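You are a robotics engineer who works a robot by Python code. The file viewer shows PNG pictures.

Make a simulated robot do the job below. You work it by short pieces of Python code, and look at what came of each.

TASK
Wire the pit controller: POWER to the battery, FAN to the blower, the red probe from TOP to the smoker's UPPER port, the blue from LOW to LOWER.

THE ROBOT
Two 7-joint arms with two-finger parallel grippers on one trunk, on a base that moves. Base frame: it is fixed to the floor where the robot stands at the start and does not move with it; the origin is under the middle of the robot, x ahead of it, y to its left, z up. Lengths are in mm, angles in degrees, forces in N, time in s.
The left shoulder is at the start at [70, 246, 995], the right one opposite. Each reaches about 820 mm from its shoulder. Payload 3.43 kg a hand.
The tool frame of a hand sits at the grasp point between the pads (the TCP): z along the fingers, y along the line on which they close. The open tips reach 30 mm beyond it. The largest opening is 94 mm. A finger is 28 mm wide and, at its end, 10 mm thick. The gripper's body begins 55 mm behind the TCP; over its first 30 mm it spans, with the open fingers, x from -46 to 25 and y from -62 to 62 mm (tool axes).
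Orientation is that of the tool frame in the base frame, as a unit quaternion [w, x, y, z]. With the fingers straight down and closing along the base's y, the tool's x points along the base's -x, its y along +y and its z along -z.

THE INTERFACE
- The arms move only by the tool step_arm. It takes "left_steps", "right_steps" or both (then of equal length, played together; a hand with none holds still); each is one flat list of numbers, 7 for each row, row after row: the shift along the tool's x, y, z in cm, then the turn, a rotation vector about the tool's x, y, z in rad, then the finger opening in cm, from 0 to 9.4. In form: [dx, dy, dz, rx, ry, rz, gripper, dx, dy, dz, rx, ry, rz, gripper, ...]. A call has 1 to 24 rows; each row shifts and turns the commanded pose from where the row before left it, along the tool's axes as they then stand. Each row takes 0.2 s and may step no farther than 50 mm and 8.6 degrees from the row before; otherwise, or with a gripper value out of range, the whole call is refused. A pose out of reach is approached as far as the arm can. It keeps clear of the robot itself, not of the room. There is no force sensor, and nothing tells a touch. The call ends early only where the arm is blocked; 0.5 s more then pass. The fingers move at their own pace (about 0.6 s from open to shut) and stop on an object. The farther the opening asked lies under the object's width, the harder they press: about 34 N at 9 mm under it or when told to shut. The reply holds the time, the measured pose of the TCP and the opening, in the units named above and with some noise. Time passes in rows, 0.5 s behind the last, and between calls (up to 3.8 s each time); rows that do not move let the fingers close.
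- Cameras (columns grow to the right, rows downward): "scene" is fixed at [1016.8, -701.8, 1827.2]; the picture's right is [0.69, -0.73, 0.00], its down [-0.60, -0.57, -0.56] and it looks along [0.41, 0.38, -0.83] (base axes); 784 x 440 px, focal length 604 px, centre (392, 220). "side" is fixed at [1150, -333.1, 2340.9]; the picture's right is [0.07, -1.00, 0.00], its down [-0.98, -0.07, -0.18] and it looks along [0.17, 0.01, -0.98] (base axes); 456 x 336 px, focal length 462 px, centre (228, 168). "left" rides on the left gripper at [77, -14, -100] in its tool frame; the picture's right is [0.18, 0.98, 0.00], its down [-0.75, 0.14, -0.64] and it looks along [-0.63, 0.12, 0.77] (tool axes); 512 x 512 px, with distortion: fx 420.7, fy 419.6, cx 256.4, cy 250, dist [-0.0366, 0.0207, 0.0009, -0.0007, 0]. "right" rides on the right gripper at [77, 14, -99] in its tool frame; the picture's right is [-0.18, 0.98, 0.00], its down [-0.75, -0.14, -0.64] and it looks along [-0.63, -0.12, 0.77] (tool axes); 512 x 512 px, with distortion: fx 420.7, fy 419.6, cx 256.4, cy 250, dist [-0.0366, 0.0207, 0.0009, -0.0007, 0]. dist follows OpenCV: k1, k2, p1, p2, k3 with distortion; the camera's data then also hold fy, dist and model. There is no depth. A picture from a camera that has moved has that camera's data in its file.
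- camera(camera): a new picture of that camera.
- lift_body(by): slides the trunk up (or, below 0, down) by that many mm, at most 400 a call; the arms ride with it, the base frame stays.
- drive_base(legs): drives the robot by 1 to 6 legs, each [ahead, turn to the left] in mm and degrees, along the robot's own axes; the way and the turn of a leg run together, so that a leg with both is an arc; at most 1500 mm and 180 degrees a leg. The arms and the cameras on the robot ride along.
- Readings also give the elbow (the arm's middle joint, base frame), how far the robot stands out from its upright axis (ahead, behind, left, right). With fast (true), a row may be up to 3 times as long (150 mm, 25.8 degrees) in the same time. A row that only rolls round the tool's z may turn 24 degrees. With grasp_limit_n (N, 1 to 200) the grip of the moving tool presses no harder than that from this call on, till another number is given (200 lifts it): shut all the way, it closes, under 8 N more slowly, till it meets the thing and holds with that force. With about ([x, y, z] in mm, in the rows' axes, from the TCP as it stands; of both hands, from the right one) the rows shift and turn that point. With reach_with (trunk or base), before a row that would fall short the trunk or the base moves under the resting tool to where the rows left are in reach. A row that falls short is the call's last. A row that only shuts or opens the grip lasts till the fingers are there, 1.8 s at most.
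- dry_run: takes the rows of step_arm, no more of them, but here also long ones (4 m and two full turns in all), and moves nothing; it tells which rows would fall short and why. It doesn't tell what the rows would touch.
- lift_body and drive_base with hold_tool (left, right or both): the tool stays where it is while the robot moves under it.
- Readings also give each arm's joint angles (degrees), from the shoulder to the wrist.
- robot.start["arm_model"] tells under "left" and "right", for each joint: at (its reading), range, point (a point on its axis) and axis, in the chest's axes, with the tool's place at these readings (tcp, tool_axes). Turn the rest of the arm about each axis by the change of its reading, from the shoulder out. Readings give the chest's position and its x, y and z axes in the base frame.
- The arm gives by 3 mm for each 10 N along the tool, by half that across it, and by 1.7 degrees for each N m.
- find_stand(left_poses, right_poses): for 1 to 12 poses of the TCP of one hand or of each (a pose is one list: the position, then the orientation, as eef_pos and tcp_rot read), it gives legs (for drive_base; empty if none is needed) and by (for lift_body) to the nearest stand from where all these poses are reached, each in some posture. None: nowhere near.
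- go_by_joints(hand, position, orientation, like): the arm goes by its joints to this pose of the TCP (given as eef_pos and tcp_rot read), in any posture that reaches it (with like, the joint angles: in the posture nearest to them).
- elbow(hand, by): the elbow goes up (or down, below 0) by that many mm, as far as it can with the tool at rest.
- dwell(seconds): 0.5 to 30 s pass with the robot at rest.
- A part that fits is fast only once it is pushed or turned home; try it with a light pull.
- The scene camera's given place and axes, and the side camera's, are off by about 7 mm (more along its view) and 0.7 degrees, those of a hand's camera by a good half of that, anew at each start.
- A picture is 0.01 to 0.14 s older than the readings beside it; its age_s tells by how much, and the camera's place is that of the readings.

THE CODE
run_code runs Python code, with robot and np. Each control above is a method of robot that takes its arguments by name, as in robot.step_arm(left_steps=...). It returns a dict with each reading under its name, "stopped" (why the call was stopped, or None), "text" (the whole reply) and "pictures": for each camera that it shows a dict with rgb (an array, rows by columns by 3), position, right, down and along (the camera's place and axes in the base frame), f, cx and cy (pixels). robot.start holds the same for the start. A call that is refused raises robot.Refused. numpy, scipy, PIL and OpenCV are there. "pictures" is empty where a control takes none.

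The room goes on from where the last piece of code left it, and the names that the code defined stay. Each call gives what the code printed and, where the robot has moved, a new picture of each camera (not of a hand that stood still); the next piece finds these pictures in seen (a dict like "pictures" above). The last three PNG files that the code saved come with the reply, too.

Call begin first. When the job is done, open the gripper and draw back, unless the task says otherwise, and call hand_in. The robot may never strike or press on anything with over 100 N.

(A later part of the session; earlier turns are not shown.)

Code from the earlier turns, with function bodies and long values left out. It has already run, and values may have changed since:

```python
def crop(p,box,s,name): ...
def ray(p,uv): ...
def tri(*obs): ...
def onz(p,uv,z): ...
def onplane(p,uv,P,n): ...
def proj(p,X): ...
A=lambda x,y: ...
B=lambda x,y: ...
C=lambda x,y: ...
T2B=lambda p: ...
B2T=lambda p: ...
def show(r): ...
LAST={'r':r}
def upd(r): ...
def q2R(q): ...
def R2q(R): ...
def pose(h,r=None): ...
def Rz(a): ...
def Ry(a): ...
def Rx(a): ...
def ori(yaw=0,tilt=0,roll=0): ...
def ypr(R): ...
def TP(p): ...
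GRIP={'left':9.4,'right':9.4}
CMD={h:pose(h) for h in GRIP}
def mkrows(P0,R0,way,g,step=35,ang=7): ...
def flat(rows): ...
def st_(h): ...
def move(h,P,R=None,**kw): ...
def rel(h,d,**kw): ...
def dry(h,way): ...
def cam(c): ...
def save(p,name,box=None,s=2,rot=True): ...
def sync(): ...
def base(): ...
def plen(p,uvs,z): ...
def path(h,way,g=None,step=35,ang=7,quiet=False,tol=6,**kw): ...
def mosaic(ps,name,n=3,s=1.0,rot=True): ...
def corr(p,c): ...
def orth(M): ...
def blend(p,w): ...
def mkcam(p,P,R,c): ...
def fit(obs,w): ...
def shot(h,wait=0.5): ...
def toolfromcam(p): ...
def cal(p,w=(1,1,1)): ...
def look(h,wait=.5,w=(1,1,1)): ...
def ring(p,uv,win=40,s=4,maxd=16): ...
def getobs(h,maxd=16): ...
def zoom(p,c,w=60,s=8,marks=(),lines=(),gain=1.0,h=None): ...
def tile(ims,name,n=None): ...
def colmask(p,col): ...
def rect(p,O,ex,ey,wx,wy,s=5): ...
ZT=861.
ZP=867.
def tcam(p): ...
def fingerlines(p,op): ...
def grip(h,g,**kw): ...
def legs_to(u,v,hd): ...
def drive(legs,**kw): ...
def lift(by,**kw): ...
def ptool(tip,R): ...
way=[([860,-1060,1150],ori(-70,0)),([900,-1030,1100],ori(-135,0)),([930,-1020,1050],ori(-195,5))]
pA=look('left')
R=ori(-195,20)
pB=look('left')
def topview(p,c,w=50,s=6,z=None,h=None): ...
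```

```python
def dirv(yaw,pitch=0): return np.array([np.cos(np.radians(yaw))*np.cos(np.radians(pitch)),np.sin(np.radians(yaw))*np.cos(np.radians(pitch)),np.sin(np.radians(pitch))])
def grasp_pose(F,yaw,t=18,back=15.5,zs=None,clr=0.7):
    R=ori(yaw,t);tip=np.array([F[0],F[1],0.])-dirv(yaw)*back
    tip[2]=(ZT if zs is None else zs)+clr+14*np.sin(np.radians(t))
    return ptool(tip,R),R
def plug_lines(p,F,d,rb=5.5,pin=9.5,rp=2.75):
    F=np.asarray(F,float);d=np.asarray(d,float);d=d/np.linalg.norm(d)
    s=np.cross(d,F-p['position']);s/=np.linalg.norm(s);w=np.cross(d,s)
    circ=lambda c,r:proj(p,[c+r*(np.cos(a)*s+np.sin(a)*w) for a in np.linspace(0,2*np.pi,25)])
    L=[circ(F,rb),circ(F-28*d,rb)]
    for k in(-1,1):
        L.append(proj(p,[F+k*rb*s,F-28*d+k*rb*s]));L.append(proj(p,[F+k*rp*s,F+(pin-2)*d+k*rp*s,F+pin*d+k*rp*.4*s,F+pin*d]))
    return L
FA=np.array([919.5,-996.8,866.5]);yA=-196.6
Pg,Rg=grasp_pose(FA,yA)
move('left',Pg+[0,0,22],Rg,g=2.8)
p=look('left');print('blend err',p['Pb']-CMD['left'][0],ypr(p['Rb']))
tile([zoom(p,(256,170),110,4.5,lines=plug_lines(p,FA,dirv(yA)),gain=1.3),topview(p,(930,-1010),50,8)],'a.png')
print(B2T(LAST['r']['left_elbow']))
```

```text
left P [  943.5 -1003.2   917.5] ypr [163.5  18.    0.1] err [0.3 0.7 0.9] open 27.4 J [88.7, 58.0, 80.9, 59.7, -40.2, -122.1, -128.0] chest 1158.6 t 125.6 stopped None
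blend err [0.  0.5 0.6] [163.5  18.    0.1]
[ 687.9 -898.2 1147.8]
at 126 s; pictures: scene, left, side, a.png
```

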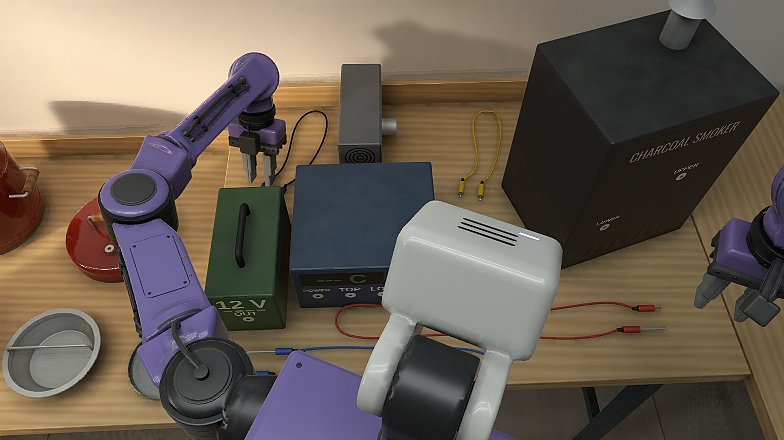

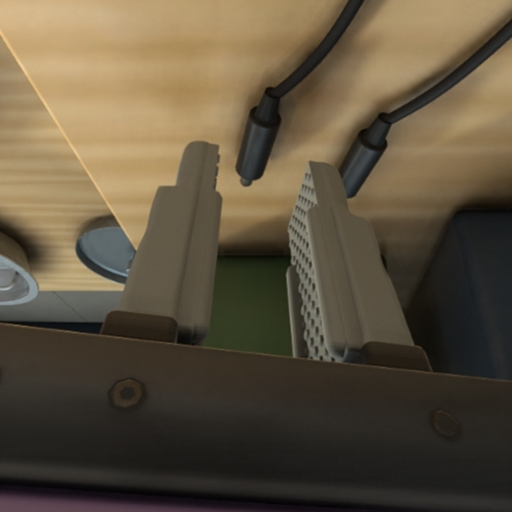

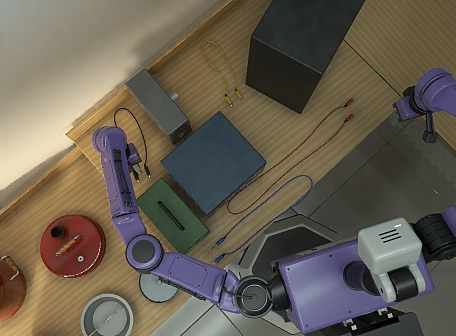

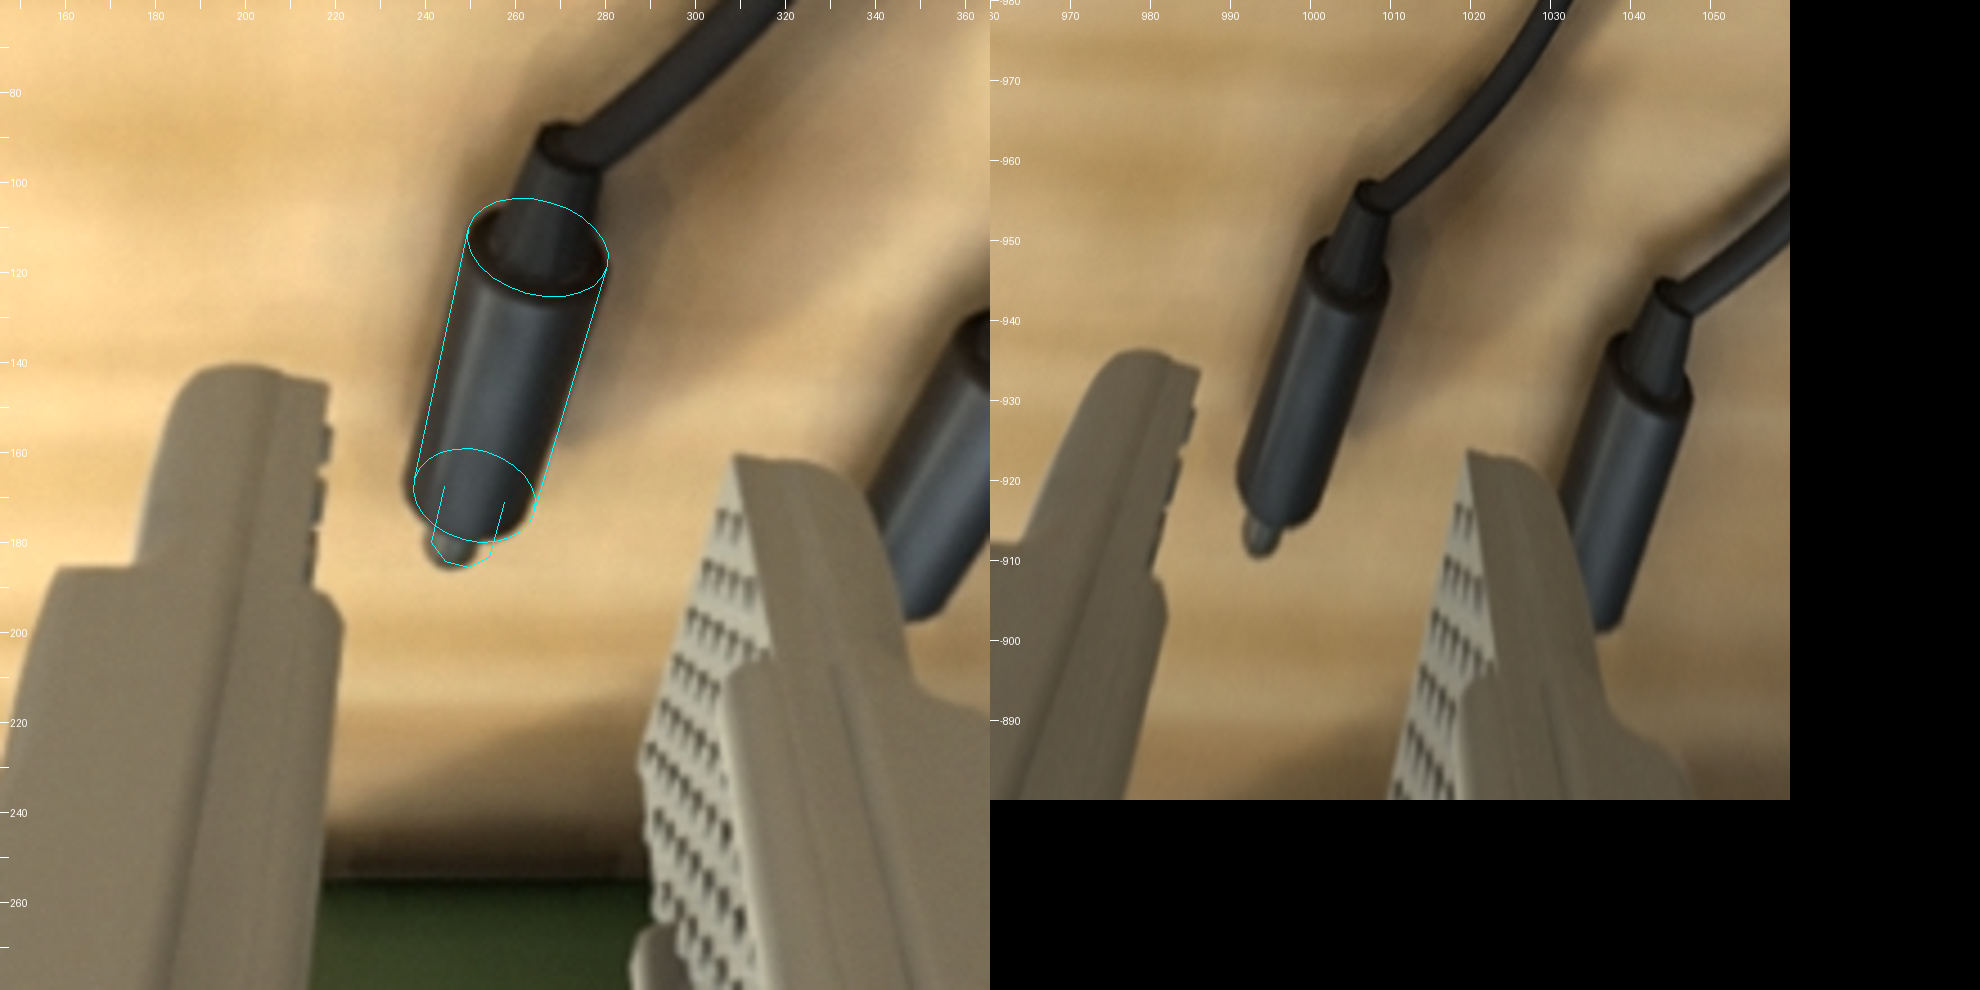

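```python
move('left',Pg+[0,0,-1.0],Rg,step=8)
p0=look('left');print('blend',p0['Pb']-Pg,ypr(p0['Rb']))
grip('left',0.0)
p1=look('left')
rel('left',[0,0,30],step=10)
p2=look('left')
def held(p,Ft,dt): return p['Pb']+p['Rb']@Ft,p['Rb']@dt
FtA=p0['Rb'].T@(FA-p0['Pb']);FtA[1]=0;dtA=p0['Rb'].T@dirv(yA);print(FtA,dtA)
tile([zoom(p,(256,185),60,5,h=75,lines=plug_lines(p,*held(p,FtA,dtA)),gain=1.6) for p in(p0,p1,p2)],'a.png')
```

```text
left P [  942.9 -1001.6   894.3] ypr [163.7  18.    0. ] err [-0.3  2.3  0.7] open 27.4 J [86.2, 57.0, 80.4, 58.2, -42.2, -118.1, -130.9] chest 1158.6 t 127.2 stopped None
blend [-0.   0.6 -0.8] [163.5  18.    0.1]
left opening 10.4 None
left P [  942.2 -1002.    925. ] ypr [163.5  18.    0.1] err [-1.1  1.9  1.4] open 10.4 J [90.2, 58.2, 79.5, 60.0, -39.1, -122.6, -127.6] chest 1158.6 t 129.8 stopped None
[-15.    0.   33.5] [-1.  -0.   0.3]
at 130 s; pictures: scene, left, side, a.png
```

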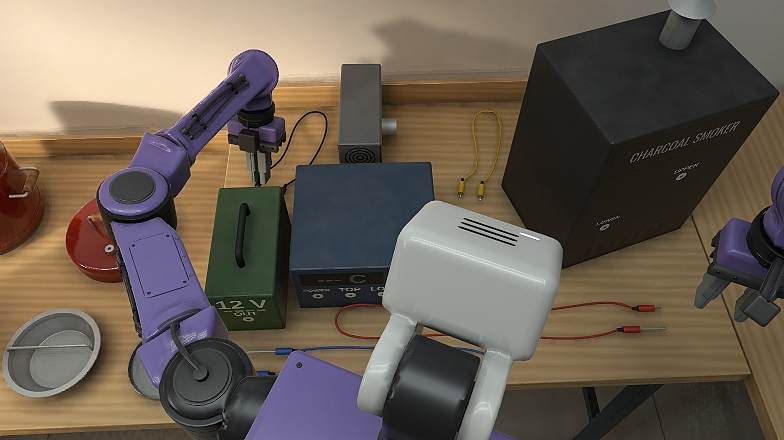

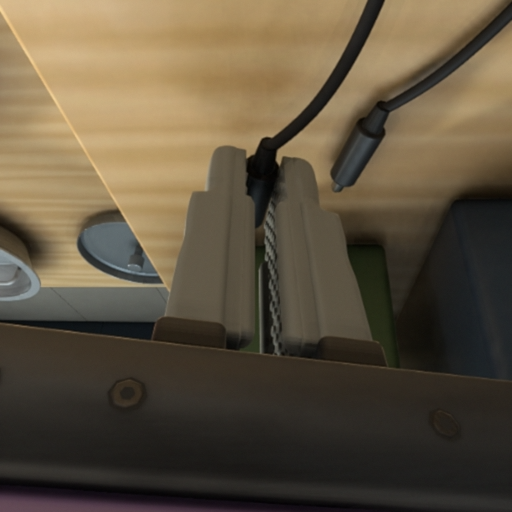

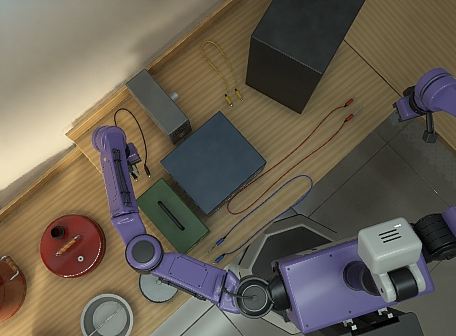

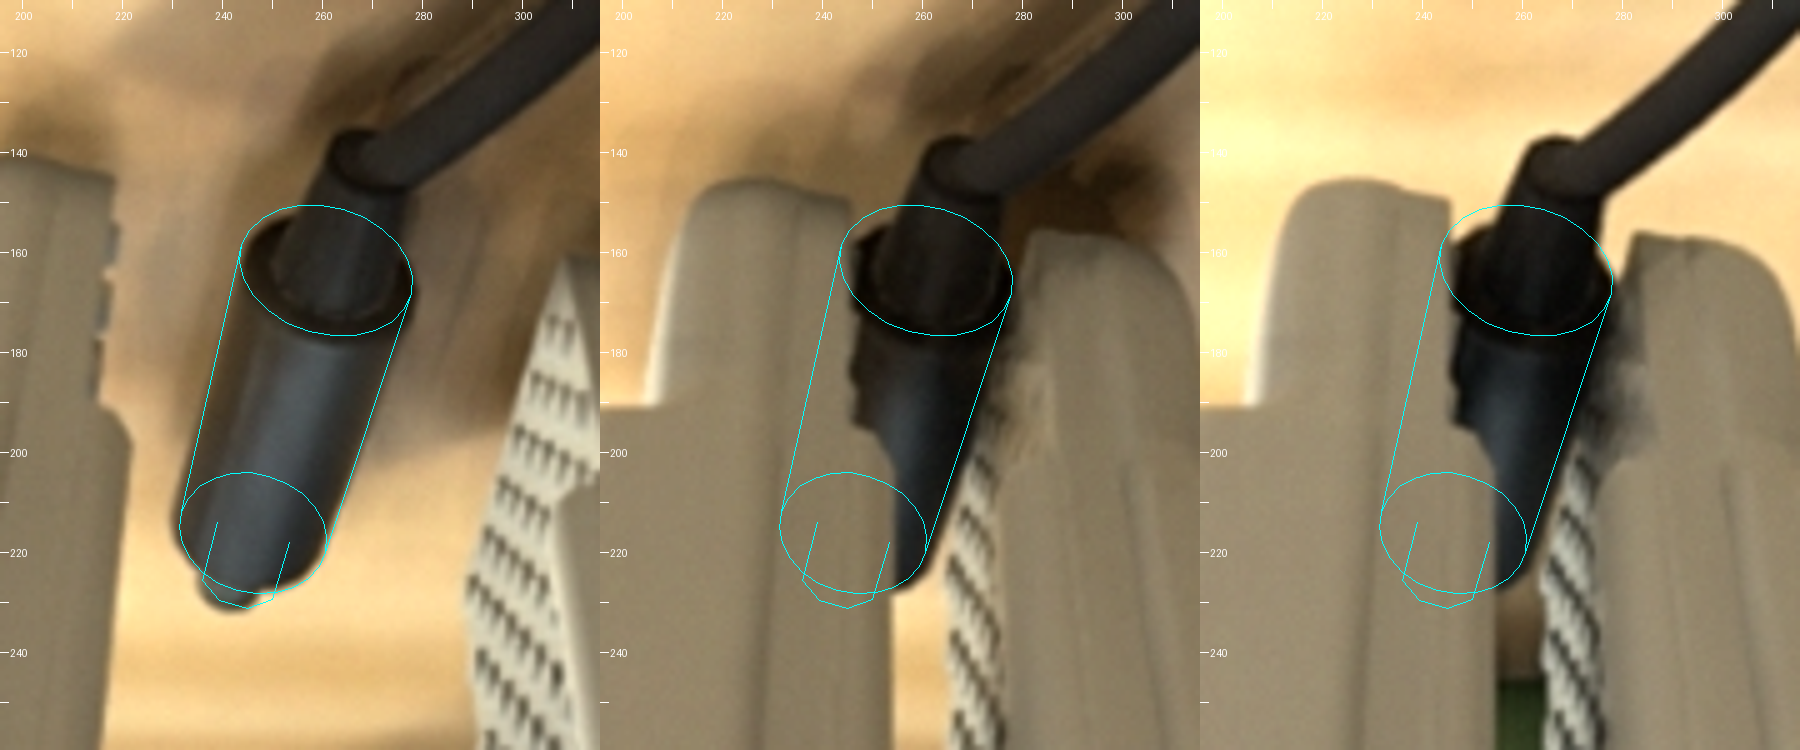

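```python
way=[([945,-1010,1060],ori(-196,10)),([940,-1030,1110],ori(-130,10)),([935,-1050,1140],ori(-65,15)),([935,-1060,1180],ori(0,25))]
dry('left',way)
path('left',way,step=20,ang=6)
```

```text
every row is in reach
left P [  933.6 -1059.4  1181.2] ypr [-0.1 25.  -0. ] err [-1.4  0.6  1.2] open 10.2 J [144.7, 67.6, 55.2, 94.8, -54.1, -107.1, 80.7] chest 1157.4 t 139.3 stopped None
at 139 s; pictures: scene, left, side
```

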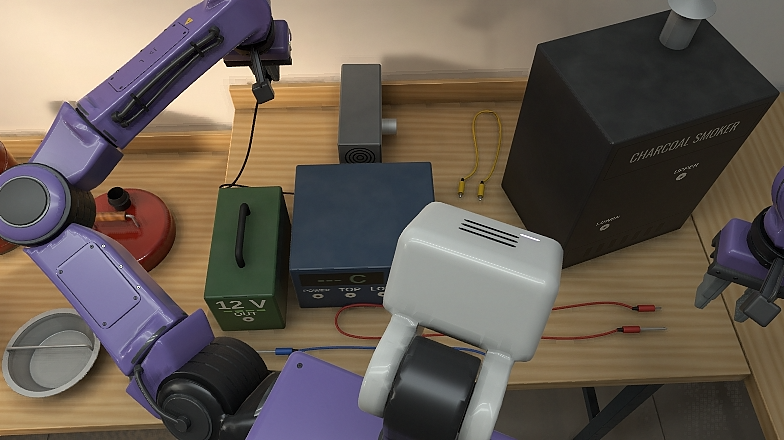

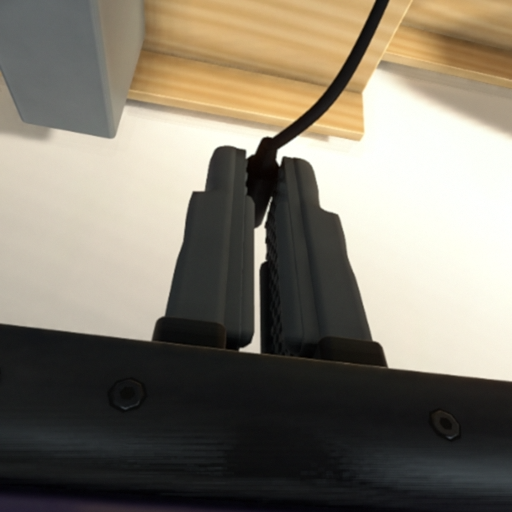

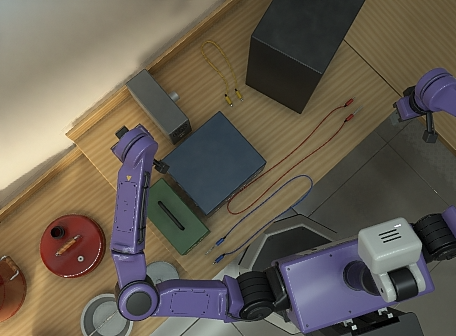

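```python
way=[([960,-1040,1300],ori(0,35))]
dry('left',way+[([950,-1040,1400],ori(0,45)),([900,-1080,1520],ori(0,55))])
path('left',way,step=15,ang=5)
s1=cam('scene');d1=cam('side')
rel('left',[-10,0,70],step=15)
s2=cam('scene');d2=cam('side')
tile([zoom(s,(280,120),100,4,h=120,gain=1.3) for s in(s1,s2)],'a.png')
tile([zoom(s,(150,150),70,5,gain=1.5) for s in(d1,d2)],'b.png')
```

```text
every row is in reach
left P [  961.5 -1039.5  1300.2] ypr [-0.  35.   0.4] err [1.5 0.5 0.2] open 10.2 J [149.1, 60.1, 60.2, 80.6, -54.4, -109.9, 73.2] chest 1158.2 t 141.7 stopped None
left P [  951.2 -1039.   1372.8] ypr [-0.  35.   0.4] err [1.2 1.  2.8] open 10.2 J [151.4, 51.5, 62.1, 67.8, -46.5, -117.7, 71.7] chest 1158.2 t 143.3 stopped None
at 144 s; pictures: scene, left, side, a.png, b.png
```

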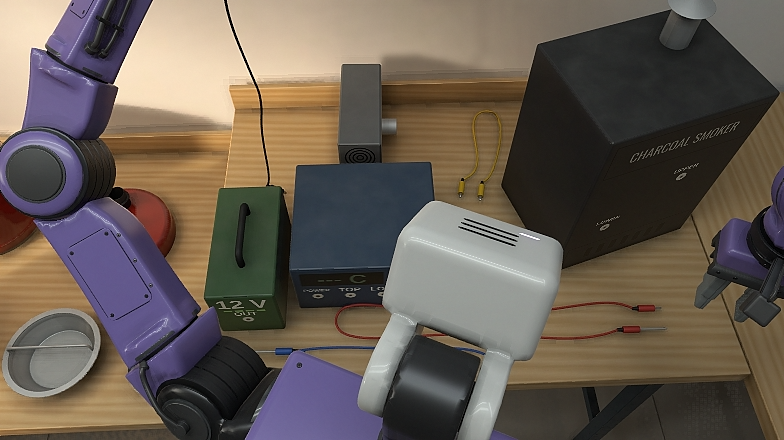

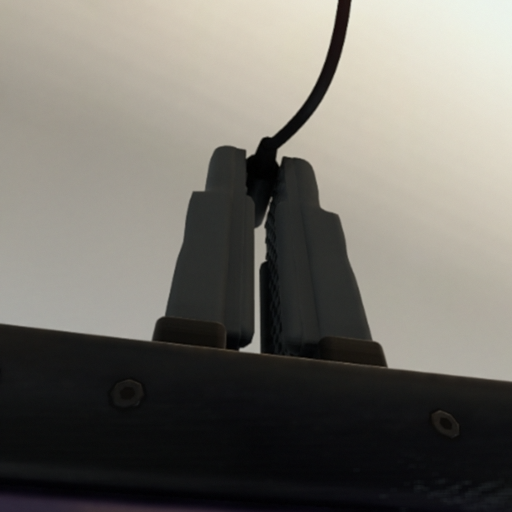

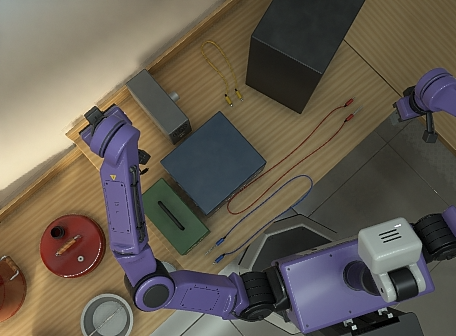

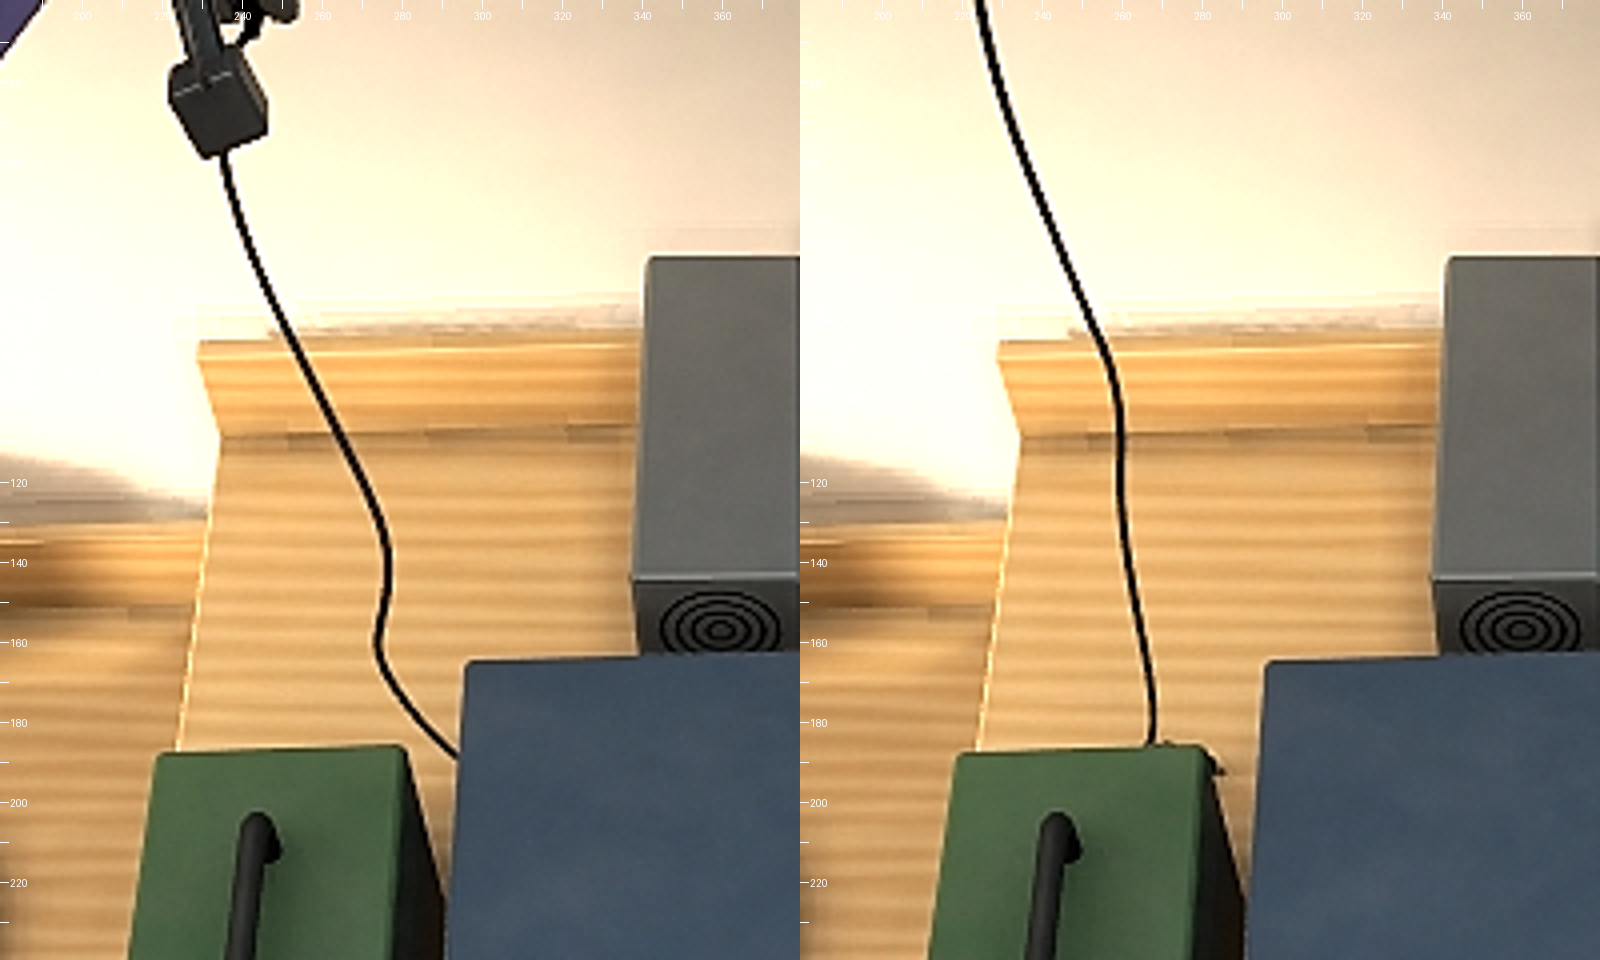

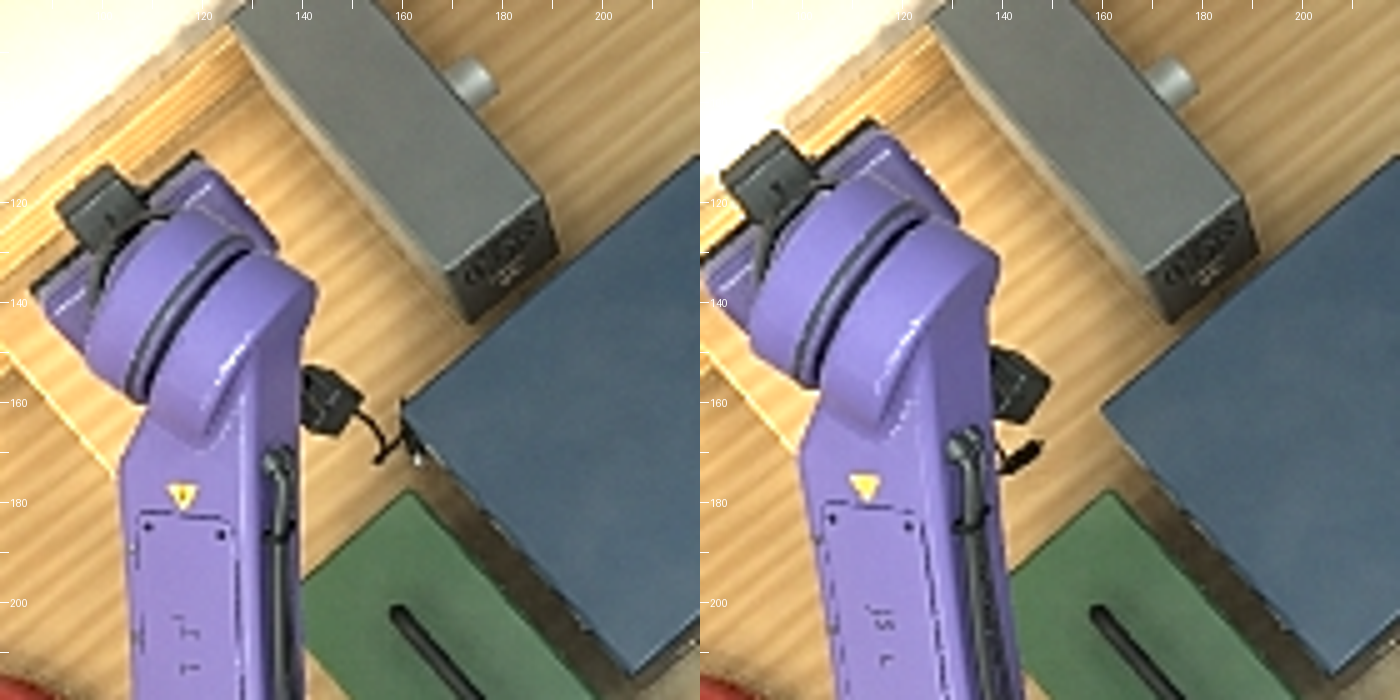

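```python
lift(95)
way=[([950,-1045,1540],ori(0,45)),([830,-1200,1540],ori(0,45))]
dry('left',way)
path('left',way,step=12,ang=5)
upd(robot.dwell(seconds=3))
s1=cam('scene');d1=cam('side')
tile([zoom(s1,(360,150),100,4,h=120,gain=1.5),zoom(d1,(210,160),70,6,gain=1.5)],'a.png')
```

```text
chest 1252.7 None
every row is in reach
left P [  827.5 -1199.5  1540.7] ypr [-0.1 45.  -0.1] err [-2.5  0.5  0.7] open 10.2 J [158.9, 35.3, 67.3, 77.8, -38.7, -123.0, 97.9] chest 1254.8 t 151.3 stopped None
at 155 s; pictures: scene, right, left, side, a.png
```

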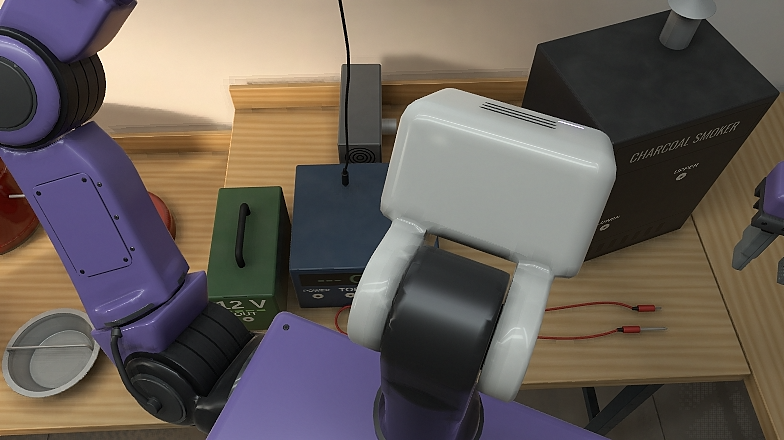

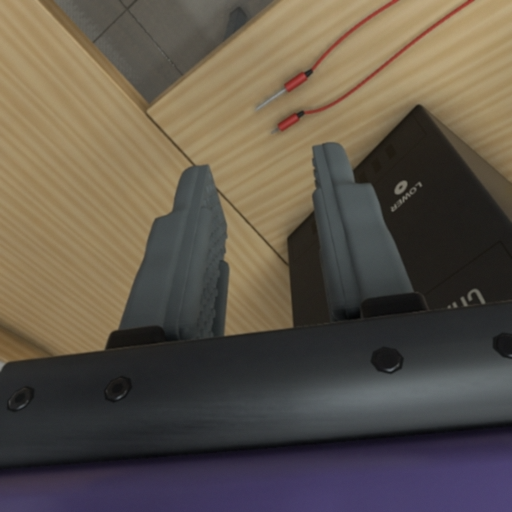

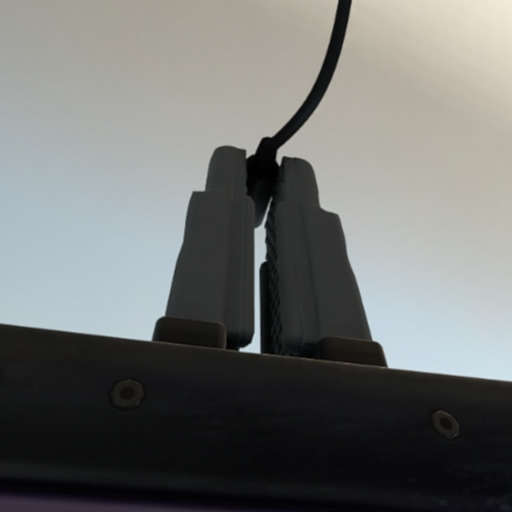

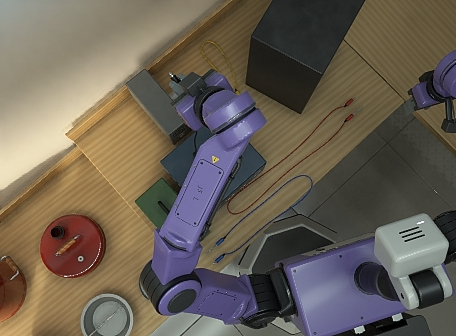

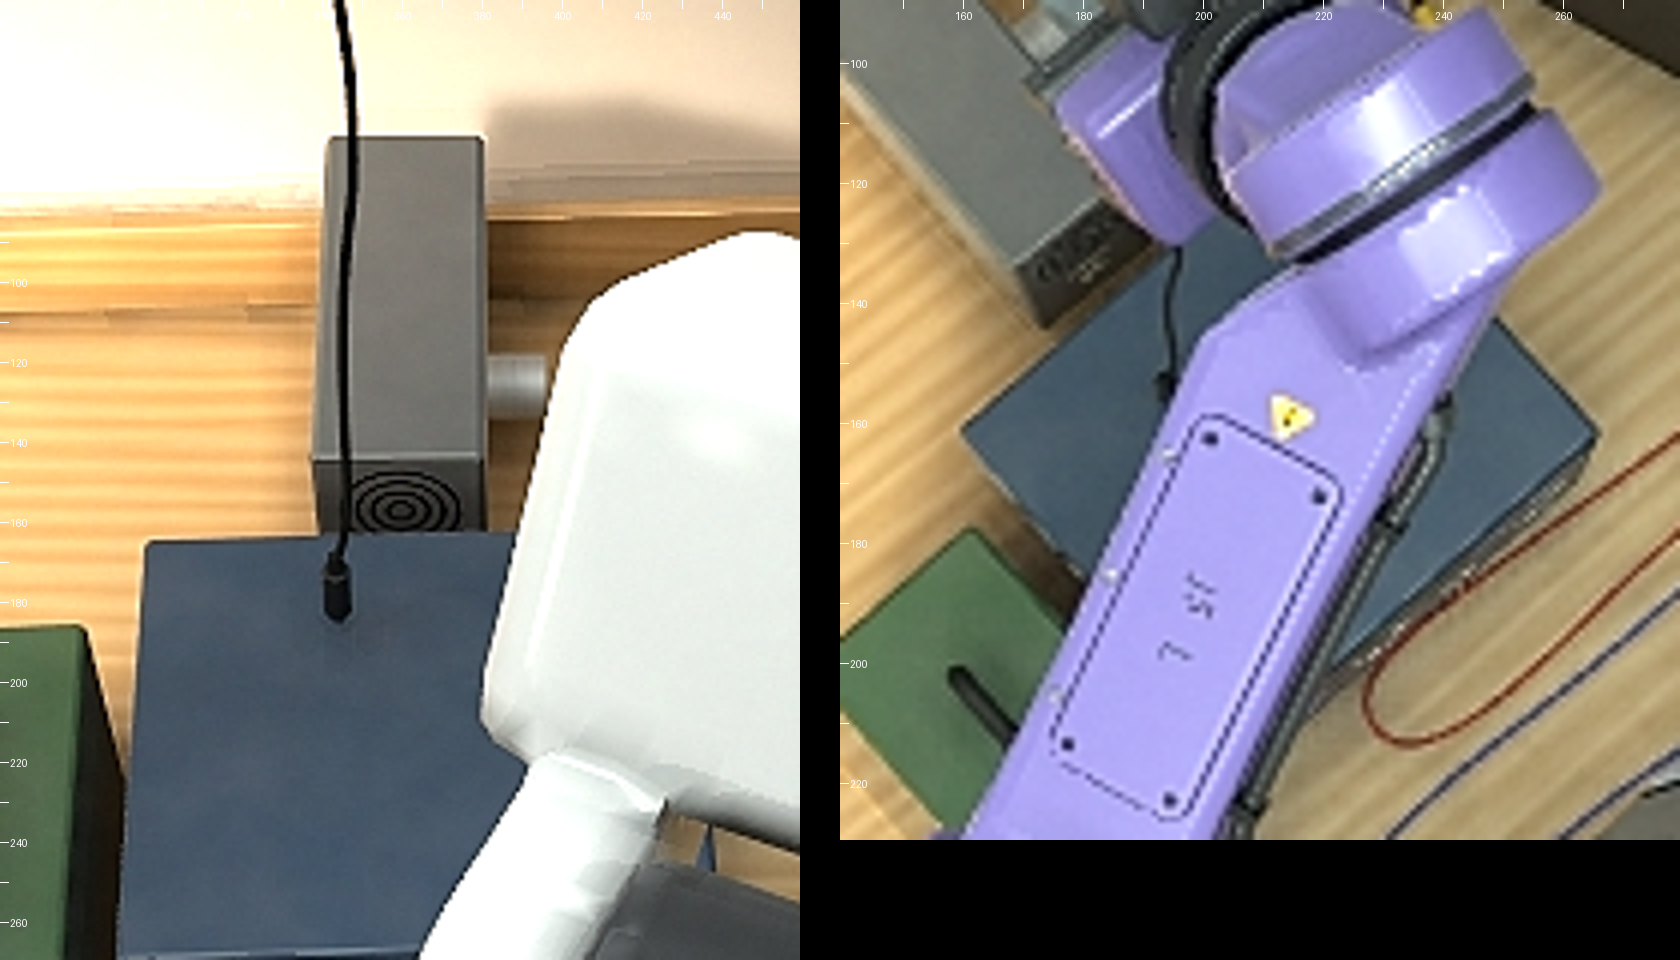

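```python
print(tri((s1,(344,184)),(d1,(194,155))))
way=[([845,-1225,1540],ori(0,45)),([845,-1225,1485],ori(0,45)),([770,-1225,1440],ori(0,40)),([720,-1200,1370],ori(0,35))]
dry('left',way)
path('left',way,step=8,ang=4)
upd(robot.dwell(seconds=1))
s1=cam('scene');d1=cam('side')
tile([zoom(s1,(360,180),100,4,h=120,gain=1.5),zoom(d1,(210,160),70,6,gain=1.5)],'a.png')
```

```text
(array([  834.6, -1164.5,  1008.1]), [2.4, 2.4])
every row is in reach
left P [  717.9 -1197.5  1372. ] ypr [-0.4 34.6 -0.2] err [-2.1  2.5  2. ] open 10.2 J [155.2, 53.2, 73.5, 120.0, -29.2, -127.0, 129.2] chest 1253.7 t 163.8 stopped None
at 165 s; pictures: scene, left, side, a.png
```

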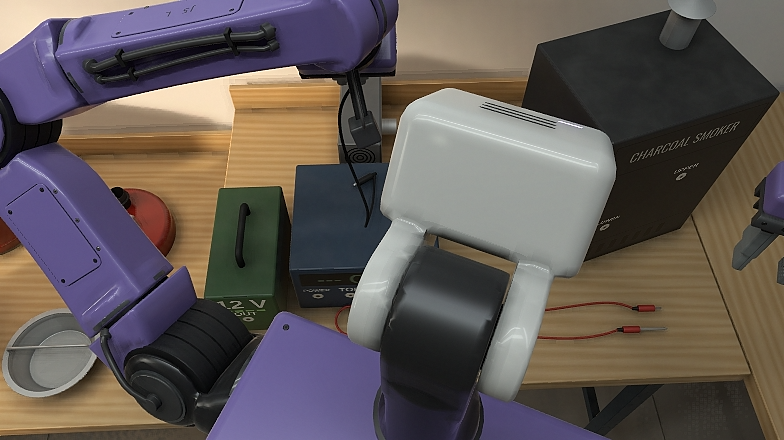

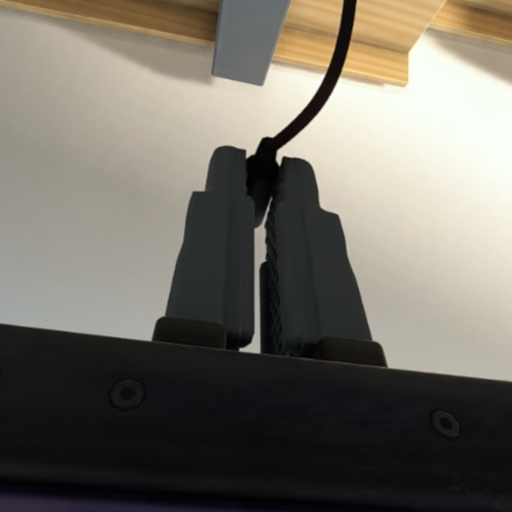

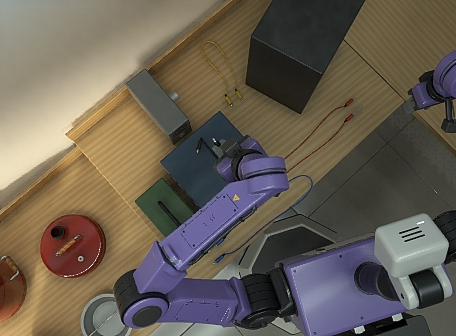

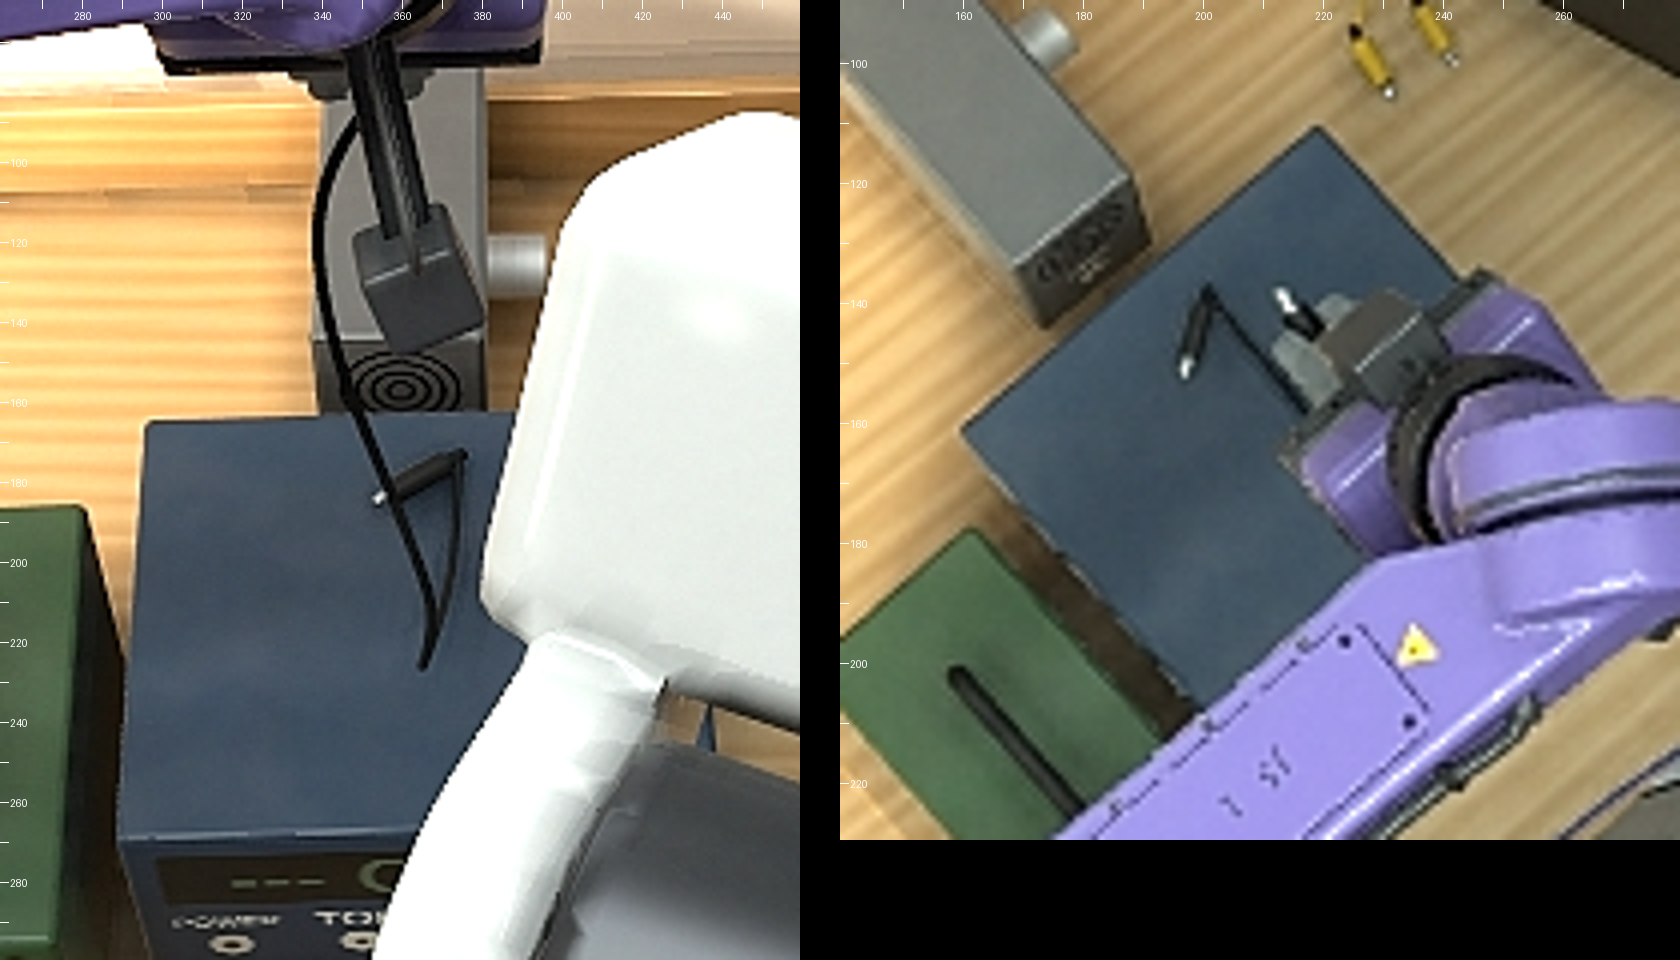

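```python
way=[([700,-1090,1240],ori(0,25))]
dry('left',way)
path('left',way,step=12,ang=4)
print(legs_to(130,-1130,0))
drive(legs_to(130,-1130,0),hold_tool='left')
for h in GRIP: st_(h)
```

```text
every row is in reach
left P [  698.8 -1090.3  1240.6] ypr [-0.1 24.8 -0.3] err [-1.2 -0.3  0.6] open 10.2 J [150.9, 87.8, 68.7, 143.8, -29.9, -136.2, 129.8] chest 1251.5 t 168.6 stopped None
[[0.0, -11.788241044776953], [-163.1856360892046, 0.0], [0.0, 36.98824104477694]]
base [  260.3 -1228.2   -25.2] stopped None
left P [  698.9 -1090.   1240.8] ypr [-0.1 24.9 -0.5] err [0. 0. 0.] open 10.2 J [151.0, 87.8, 68.7, 143.8, -29.9, -136.2, 129.8] chest 1251.5 t 169.0 stopped None
right P [  505.  -1628.5  1298.3] ypr [-25.7   0.1  -0.2] err [0. 0. 0.] open 34.7 J [155.4, 60.0, 56.7, 112.8, -7.1, -128.9, 94.4] chest 1251.5 t 169.0 stopped None
at 169 s; pictures: scene, left, side
```

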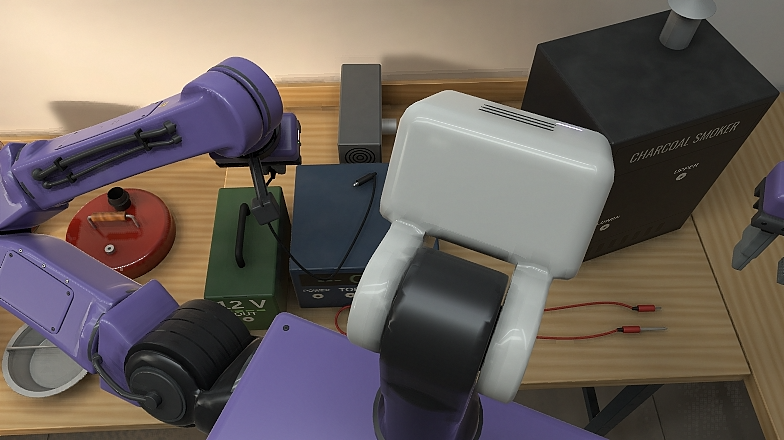

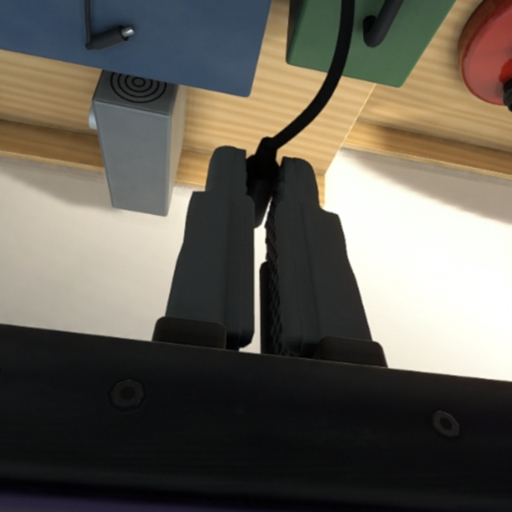

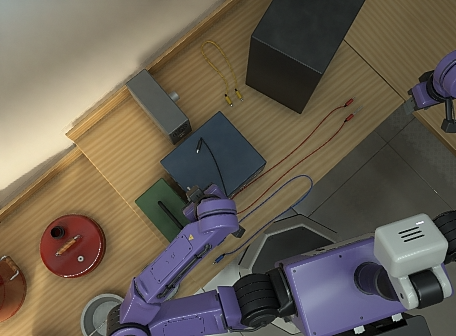

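```python
print(LAST['r']['text'][:400])
drive([[-150,0]],hold_tool='left')
st_('left')
print(legs_to(130,-1130,0))
```

```text
clock: 169.0
left_eef_pos: [1268.7, -258.9, 1240.8]
left_tcp_rot: [0.2, -0.38, 0.9, 0.08]
left_opening: 10.2
left_joint angles: [151.0, 87.8, 68.7, 143.8, -29.9, -136.2, 129.8]
left_elbow: [962.4, -129.3, 1281.1]
right_eef_pos: [1519.5, -773.3, 1298.3]
right_tcp_rot: [0.001, -0.175, 0.985, -0.002]
right_opening: 34.7
right_joint angles: [155.4, 60.0, 56.7, 112.8, -7.1, -128.9, 94.4]
right_elbow: [
base [  128.  -1161.3   -25.1] stopped None
left P [  698.6 -1090.   1240.8] ypr [-0.1 24.9 -0.5] err [0. 0. 0.] open 10.2 J [135.2, 66.8, 67.4, 116.6, -53.1, -112.1, 107.6] chest 1254.0 t 173.1 stopped None
[[0.0, -68.59357551398696], [-31.408265215383075, 0.0], [0.0, 93.69357551398696]]
at 173 s; pictures: scene, right, side
```

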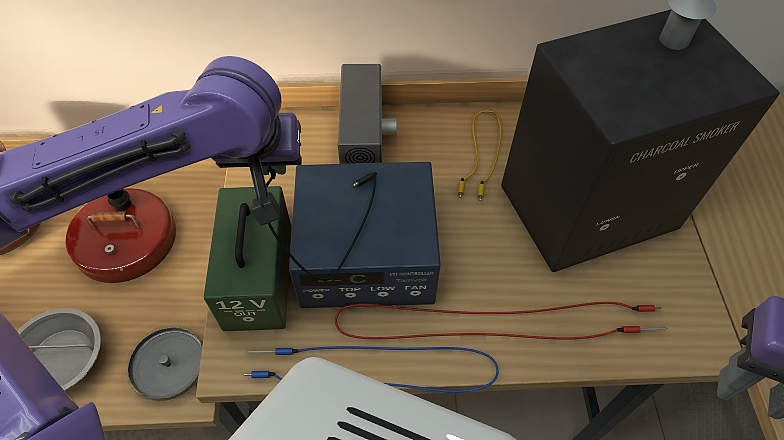

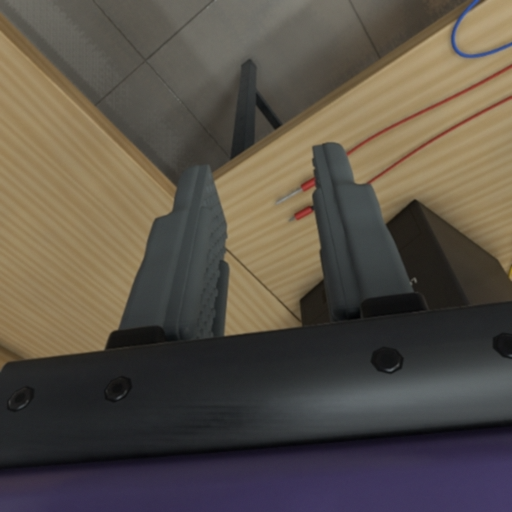

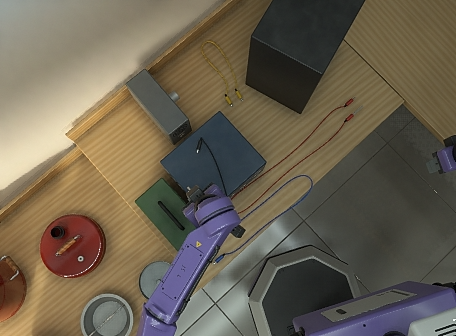

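```python
drive([[0,25]],hold_tool='left')
lift(-100,hold_tool='left')
for h in GRIP: st_(h)
way=[([470,-1090,1250],ori(0,15))]
dry('left',way)
path('left',way,step=10,ang=4)
d1=cam('side');s1=cam('scene')
tile([zoom(s1,(360,220),100,4,h=100,gain=1.5),zoom(d1,(210,160),70,6,gain=1.5)],'a.png')
```

```text
base [  128.2 -1158.7     0.1] stopped None
chest 1152.8 None
left P [  699.5 -1090.4  1242.3] ypr [ 0.  24.8 -0.6] err [0. 0. 0.] open 10.2 J [128.4, 22.3, 80.6, 77.6, -42.5, -107.1, 88.6] chest 1152.8 t 179.7 stopped None
right P [  518.  -1426.5  1198.1] ypr [-0.5 -0.  -0.4] err [0. 0. 0.] open 34.7 J [155.8, 59.8, 55.8, 112.7, -7.4, -128.4, 93.6] chest 1152.8 t 179.7 stopped None
every row is in reach
left P [  468.1 -1088.9  1249.4] ypr [-0.1 14.8 -0. ] err [-1.9  1.1 -0.6] open 10.2 J [150.1, 35.3, 81.3, 112.6, -12.0, -113.8, 113.1] chest 1152.6 t 184.7 stopped None
at 185 s; pictures: scene, right, left, side, a.png
```

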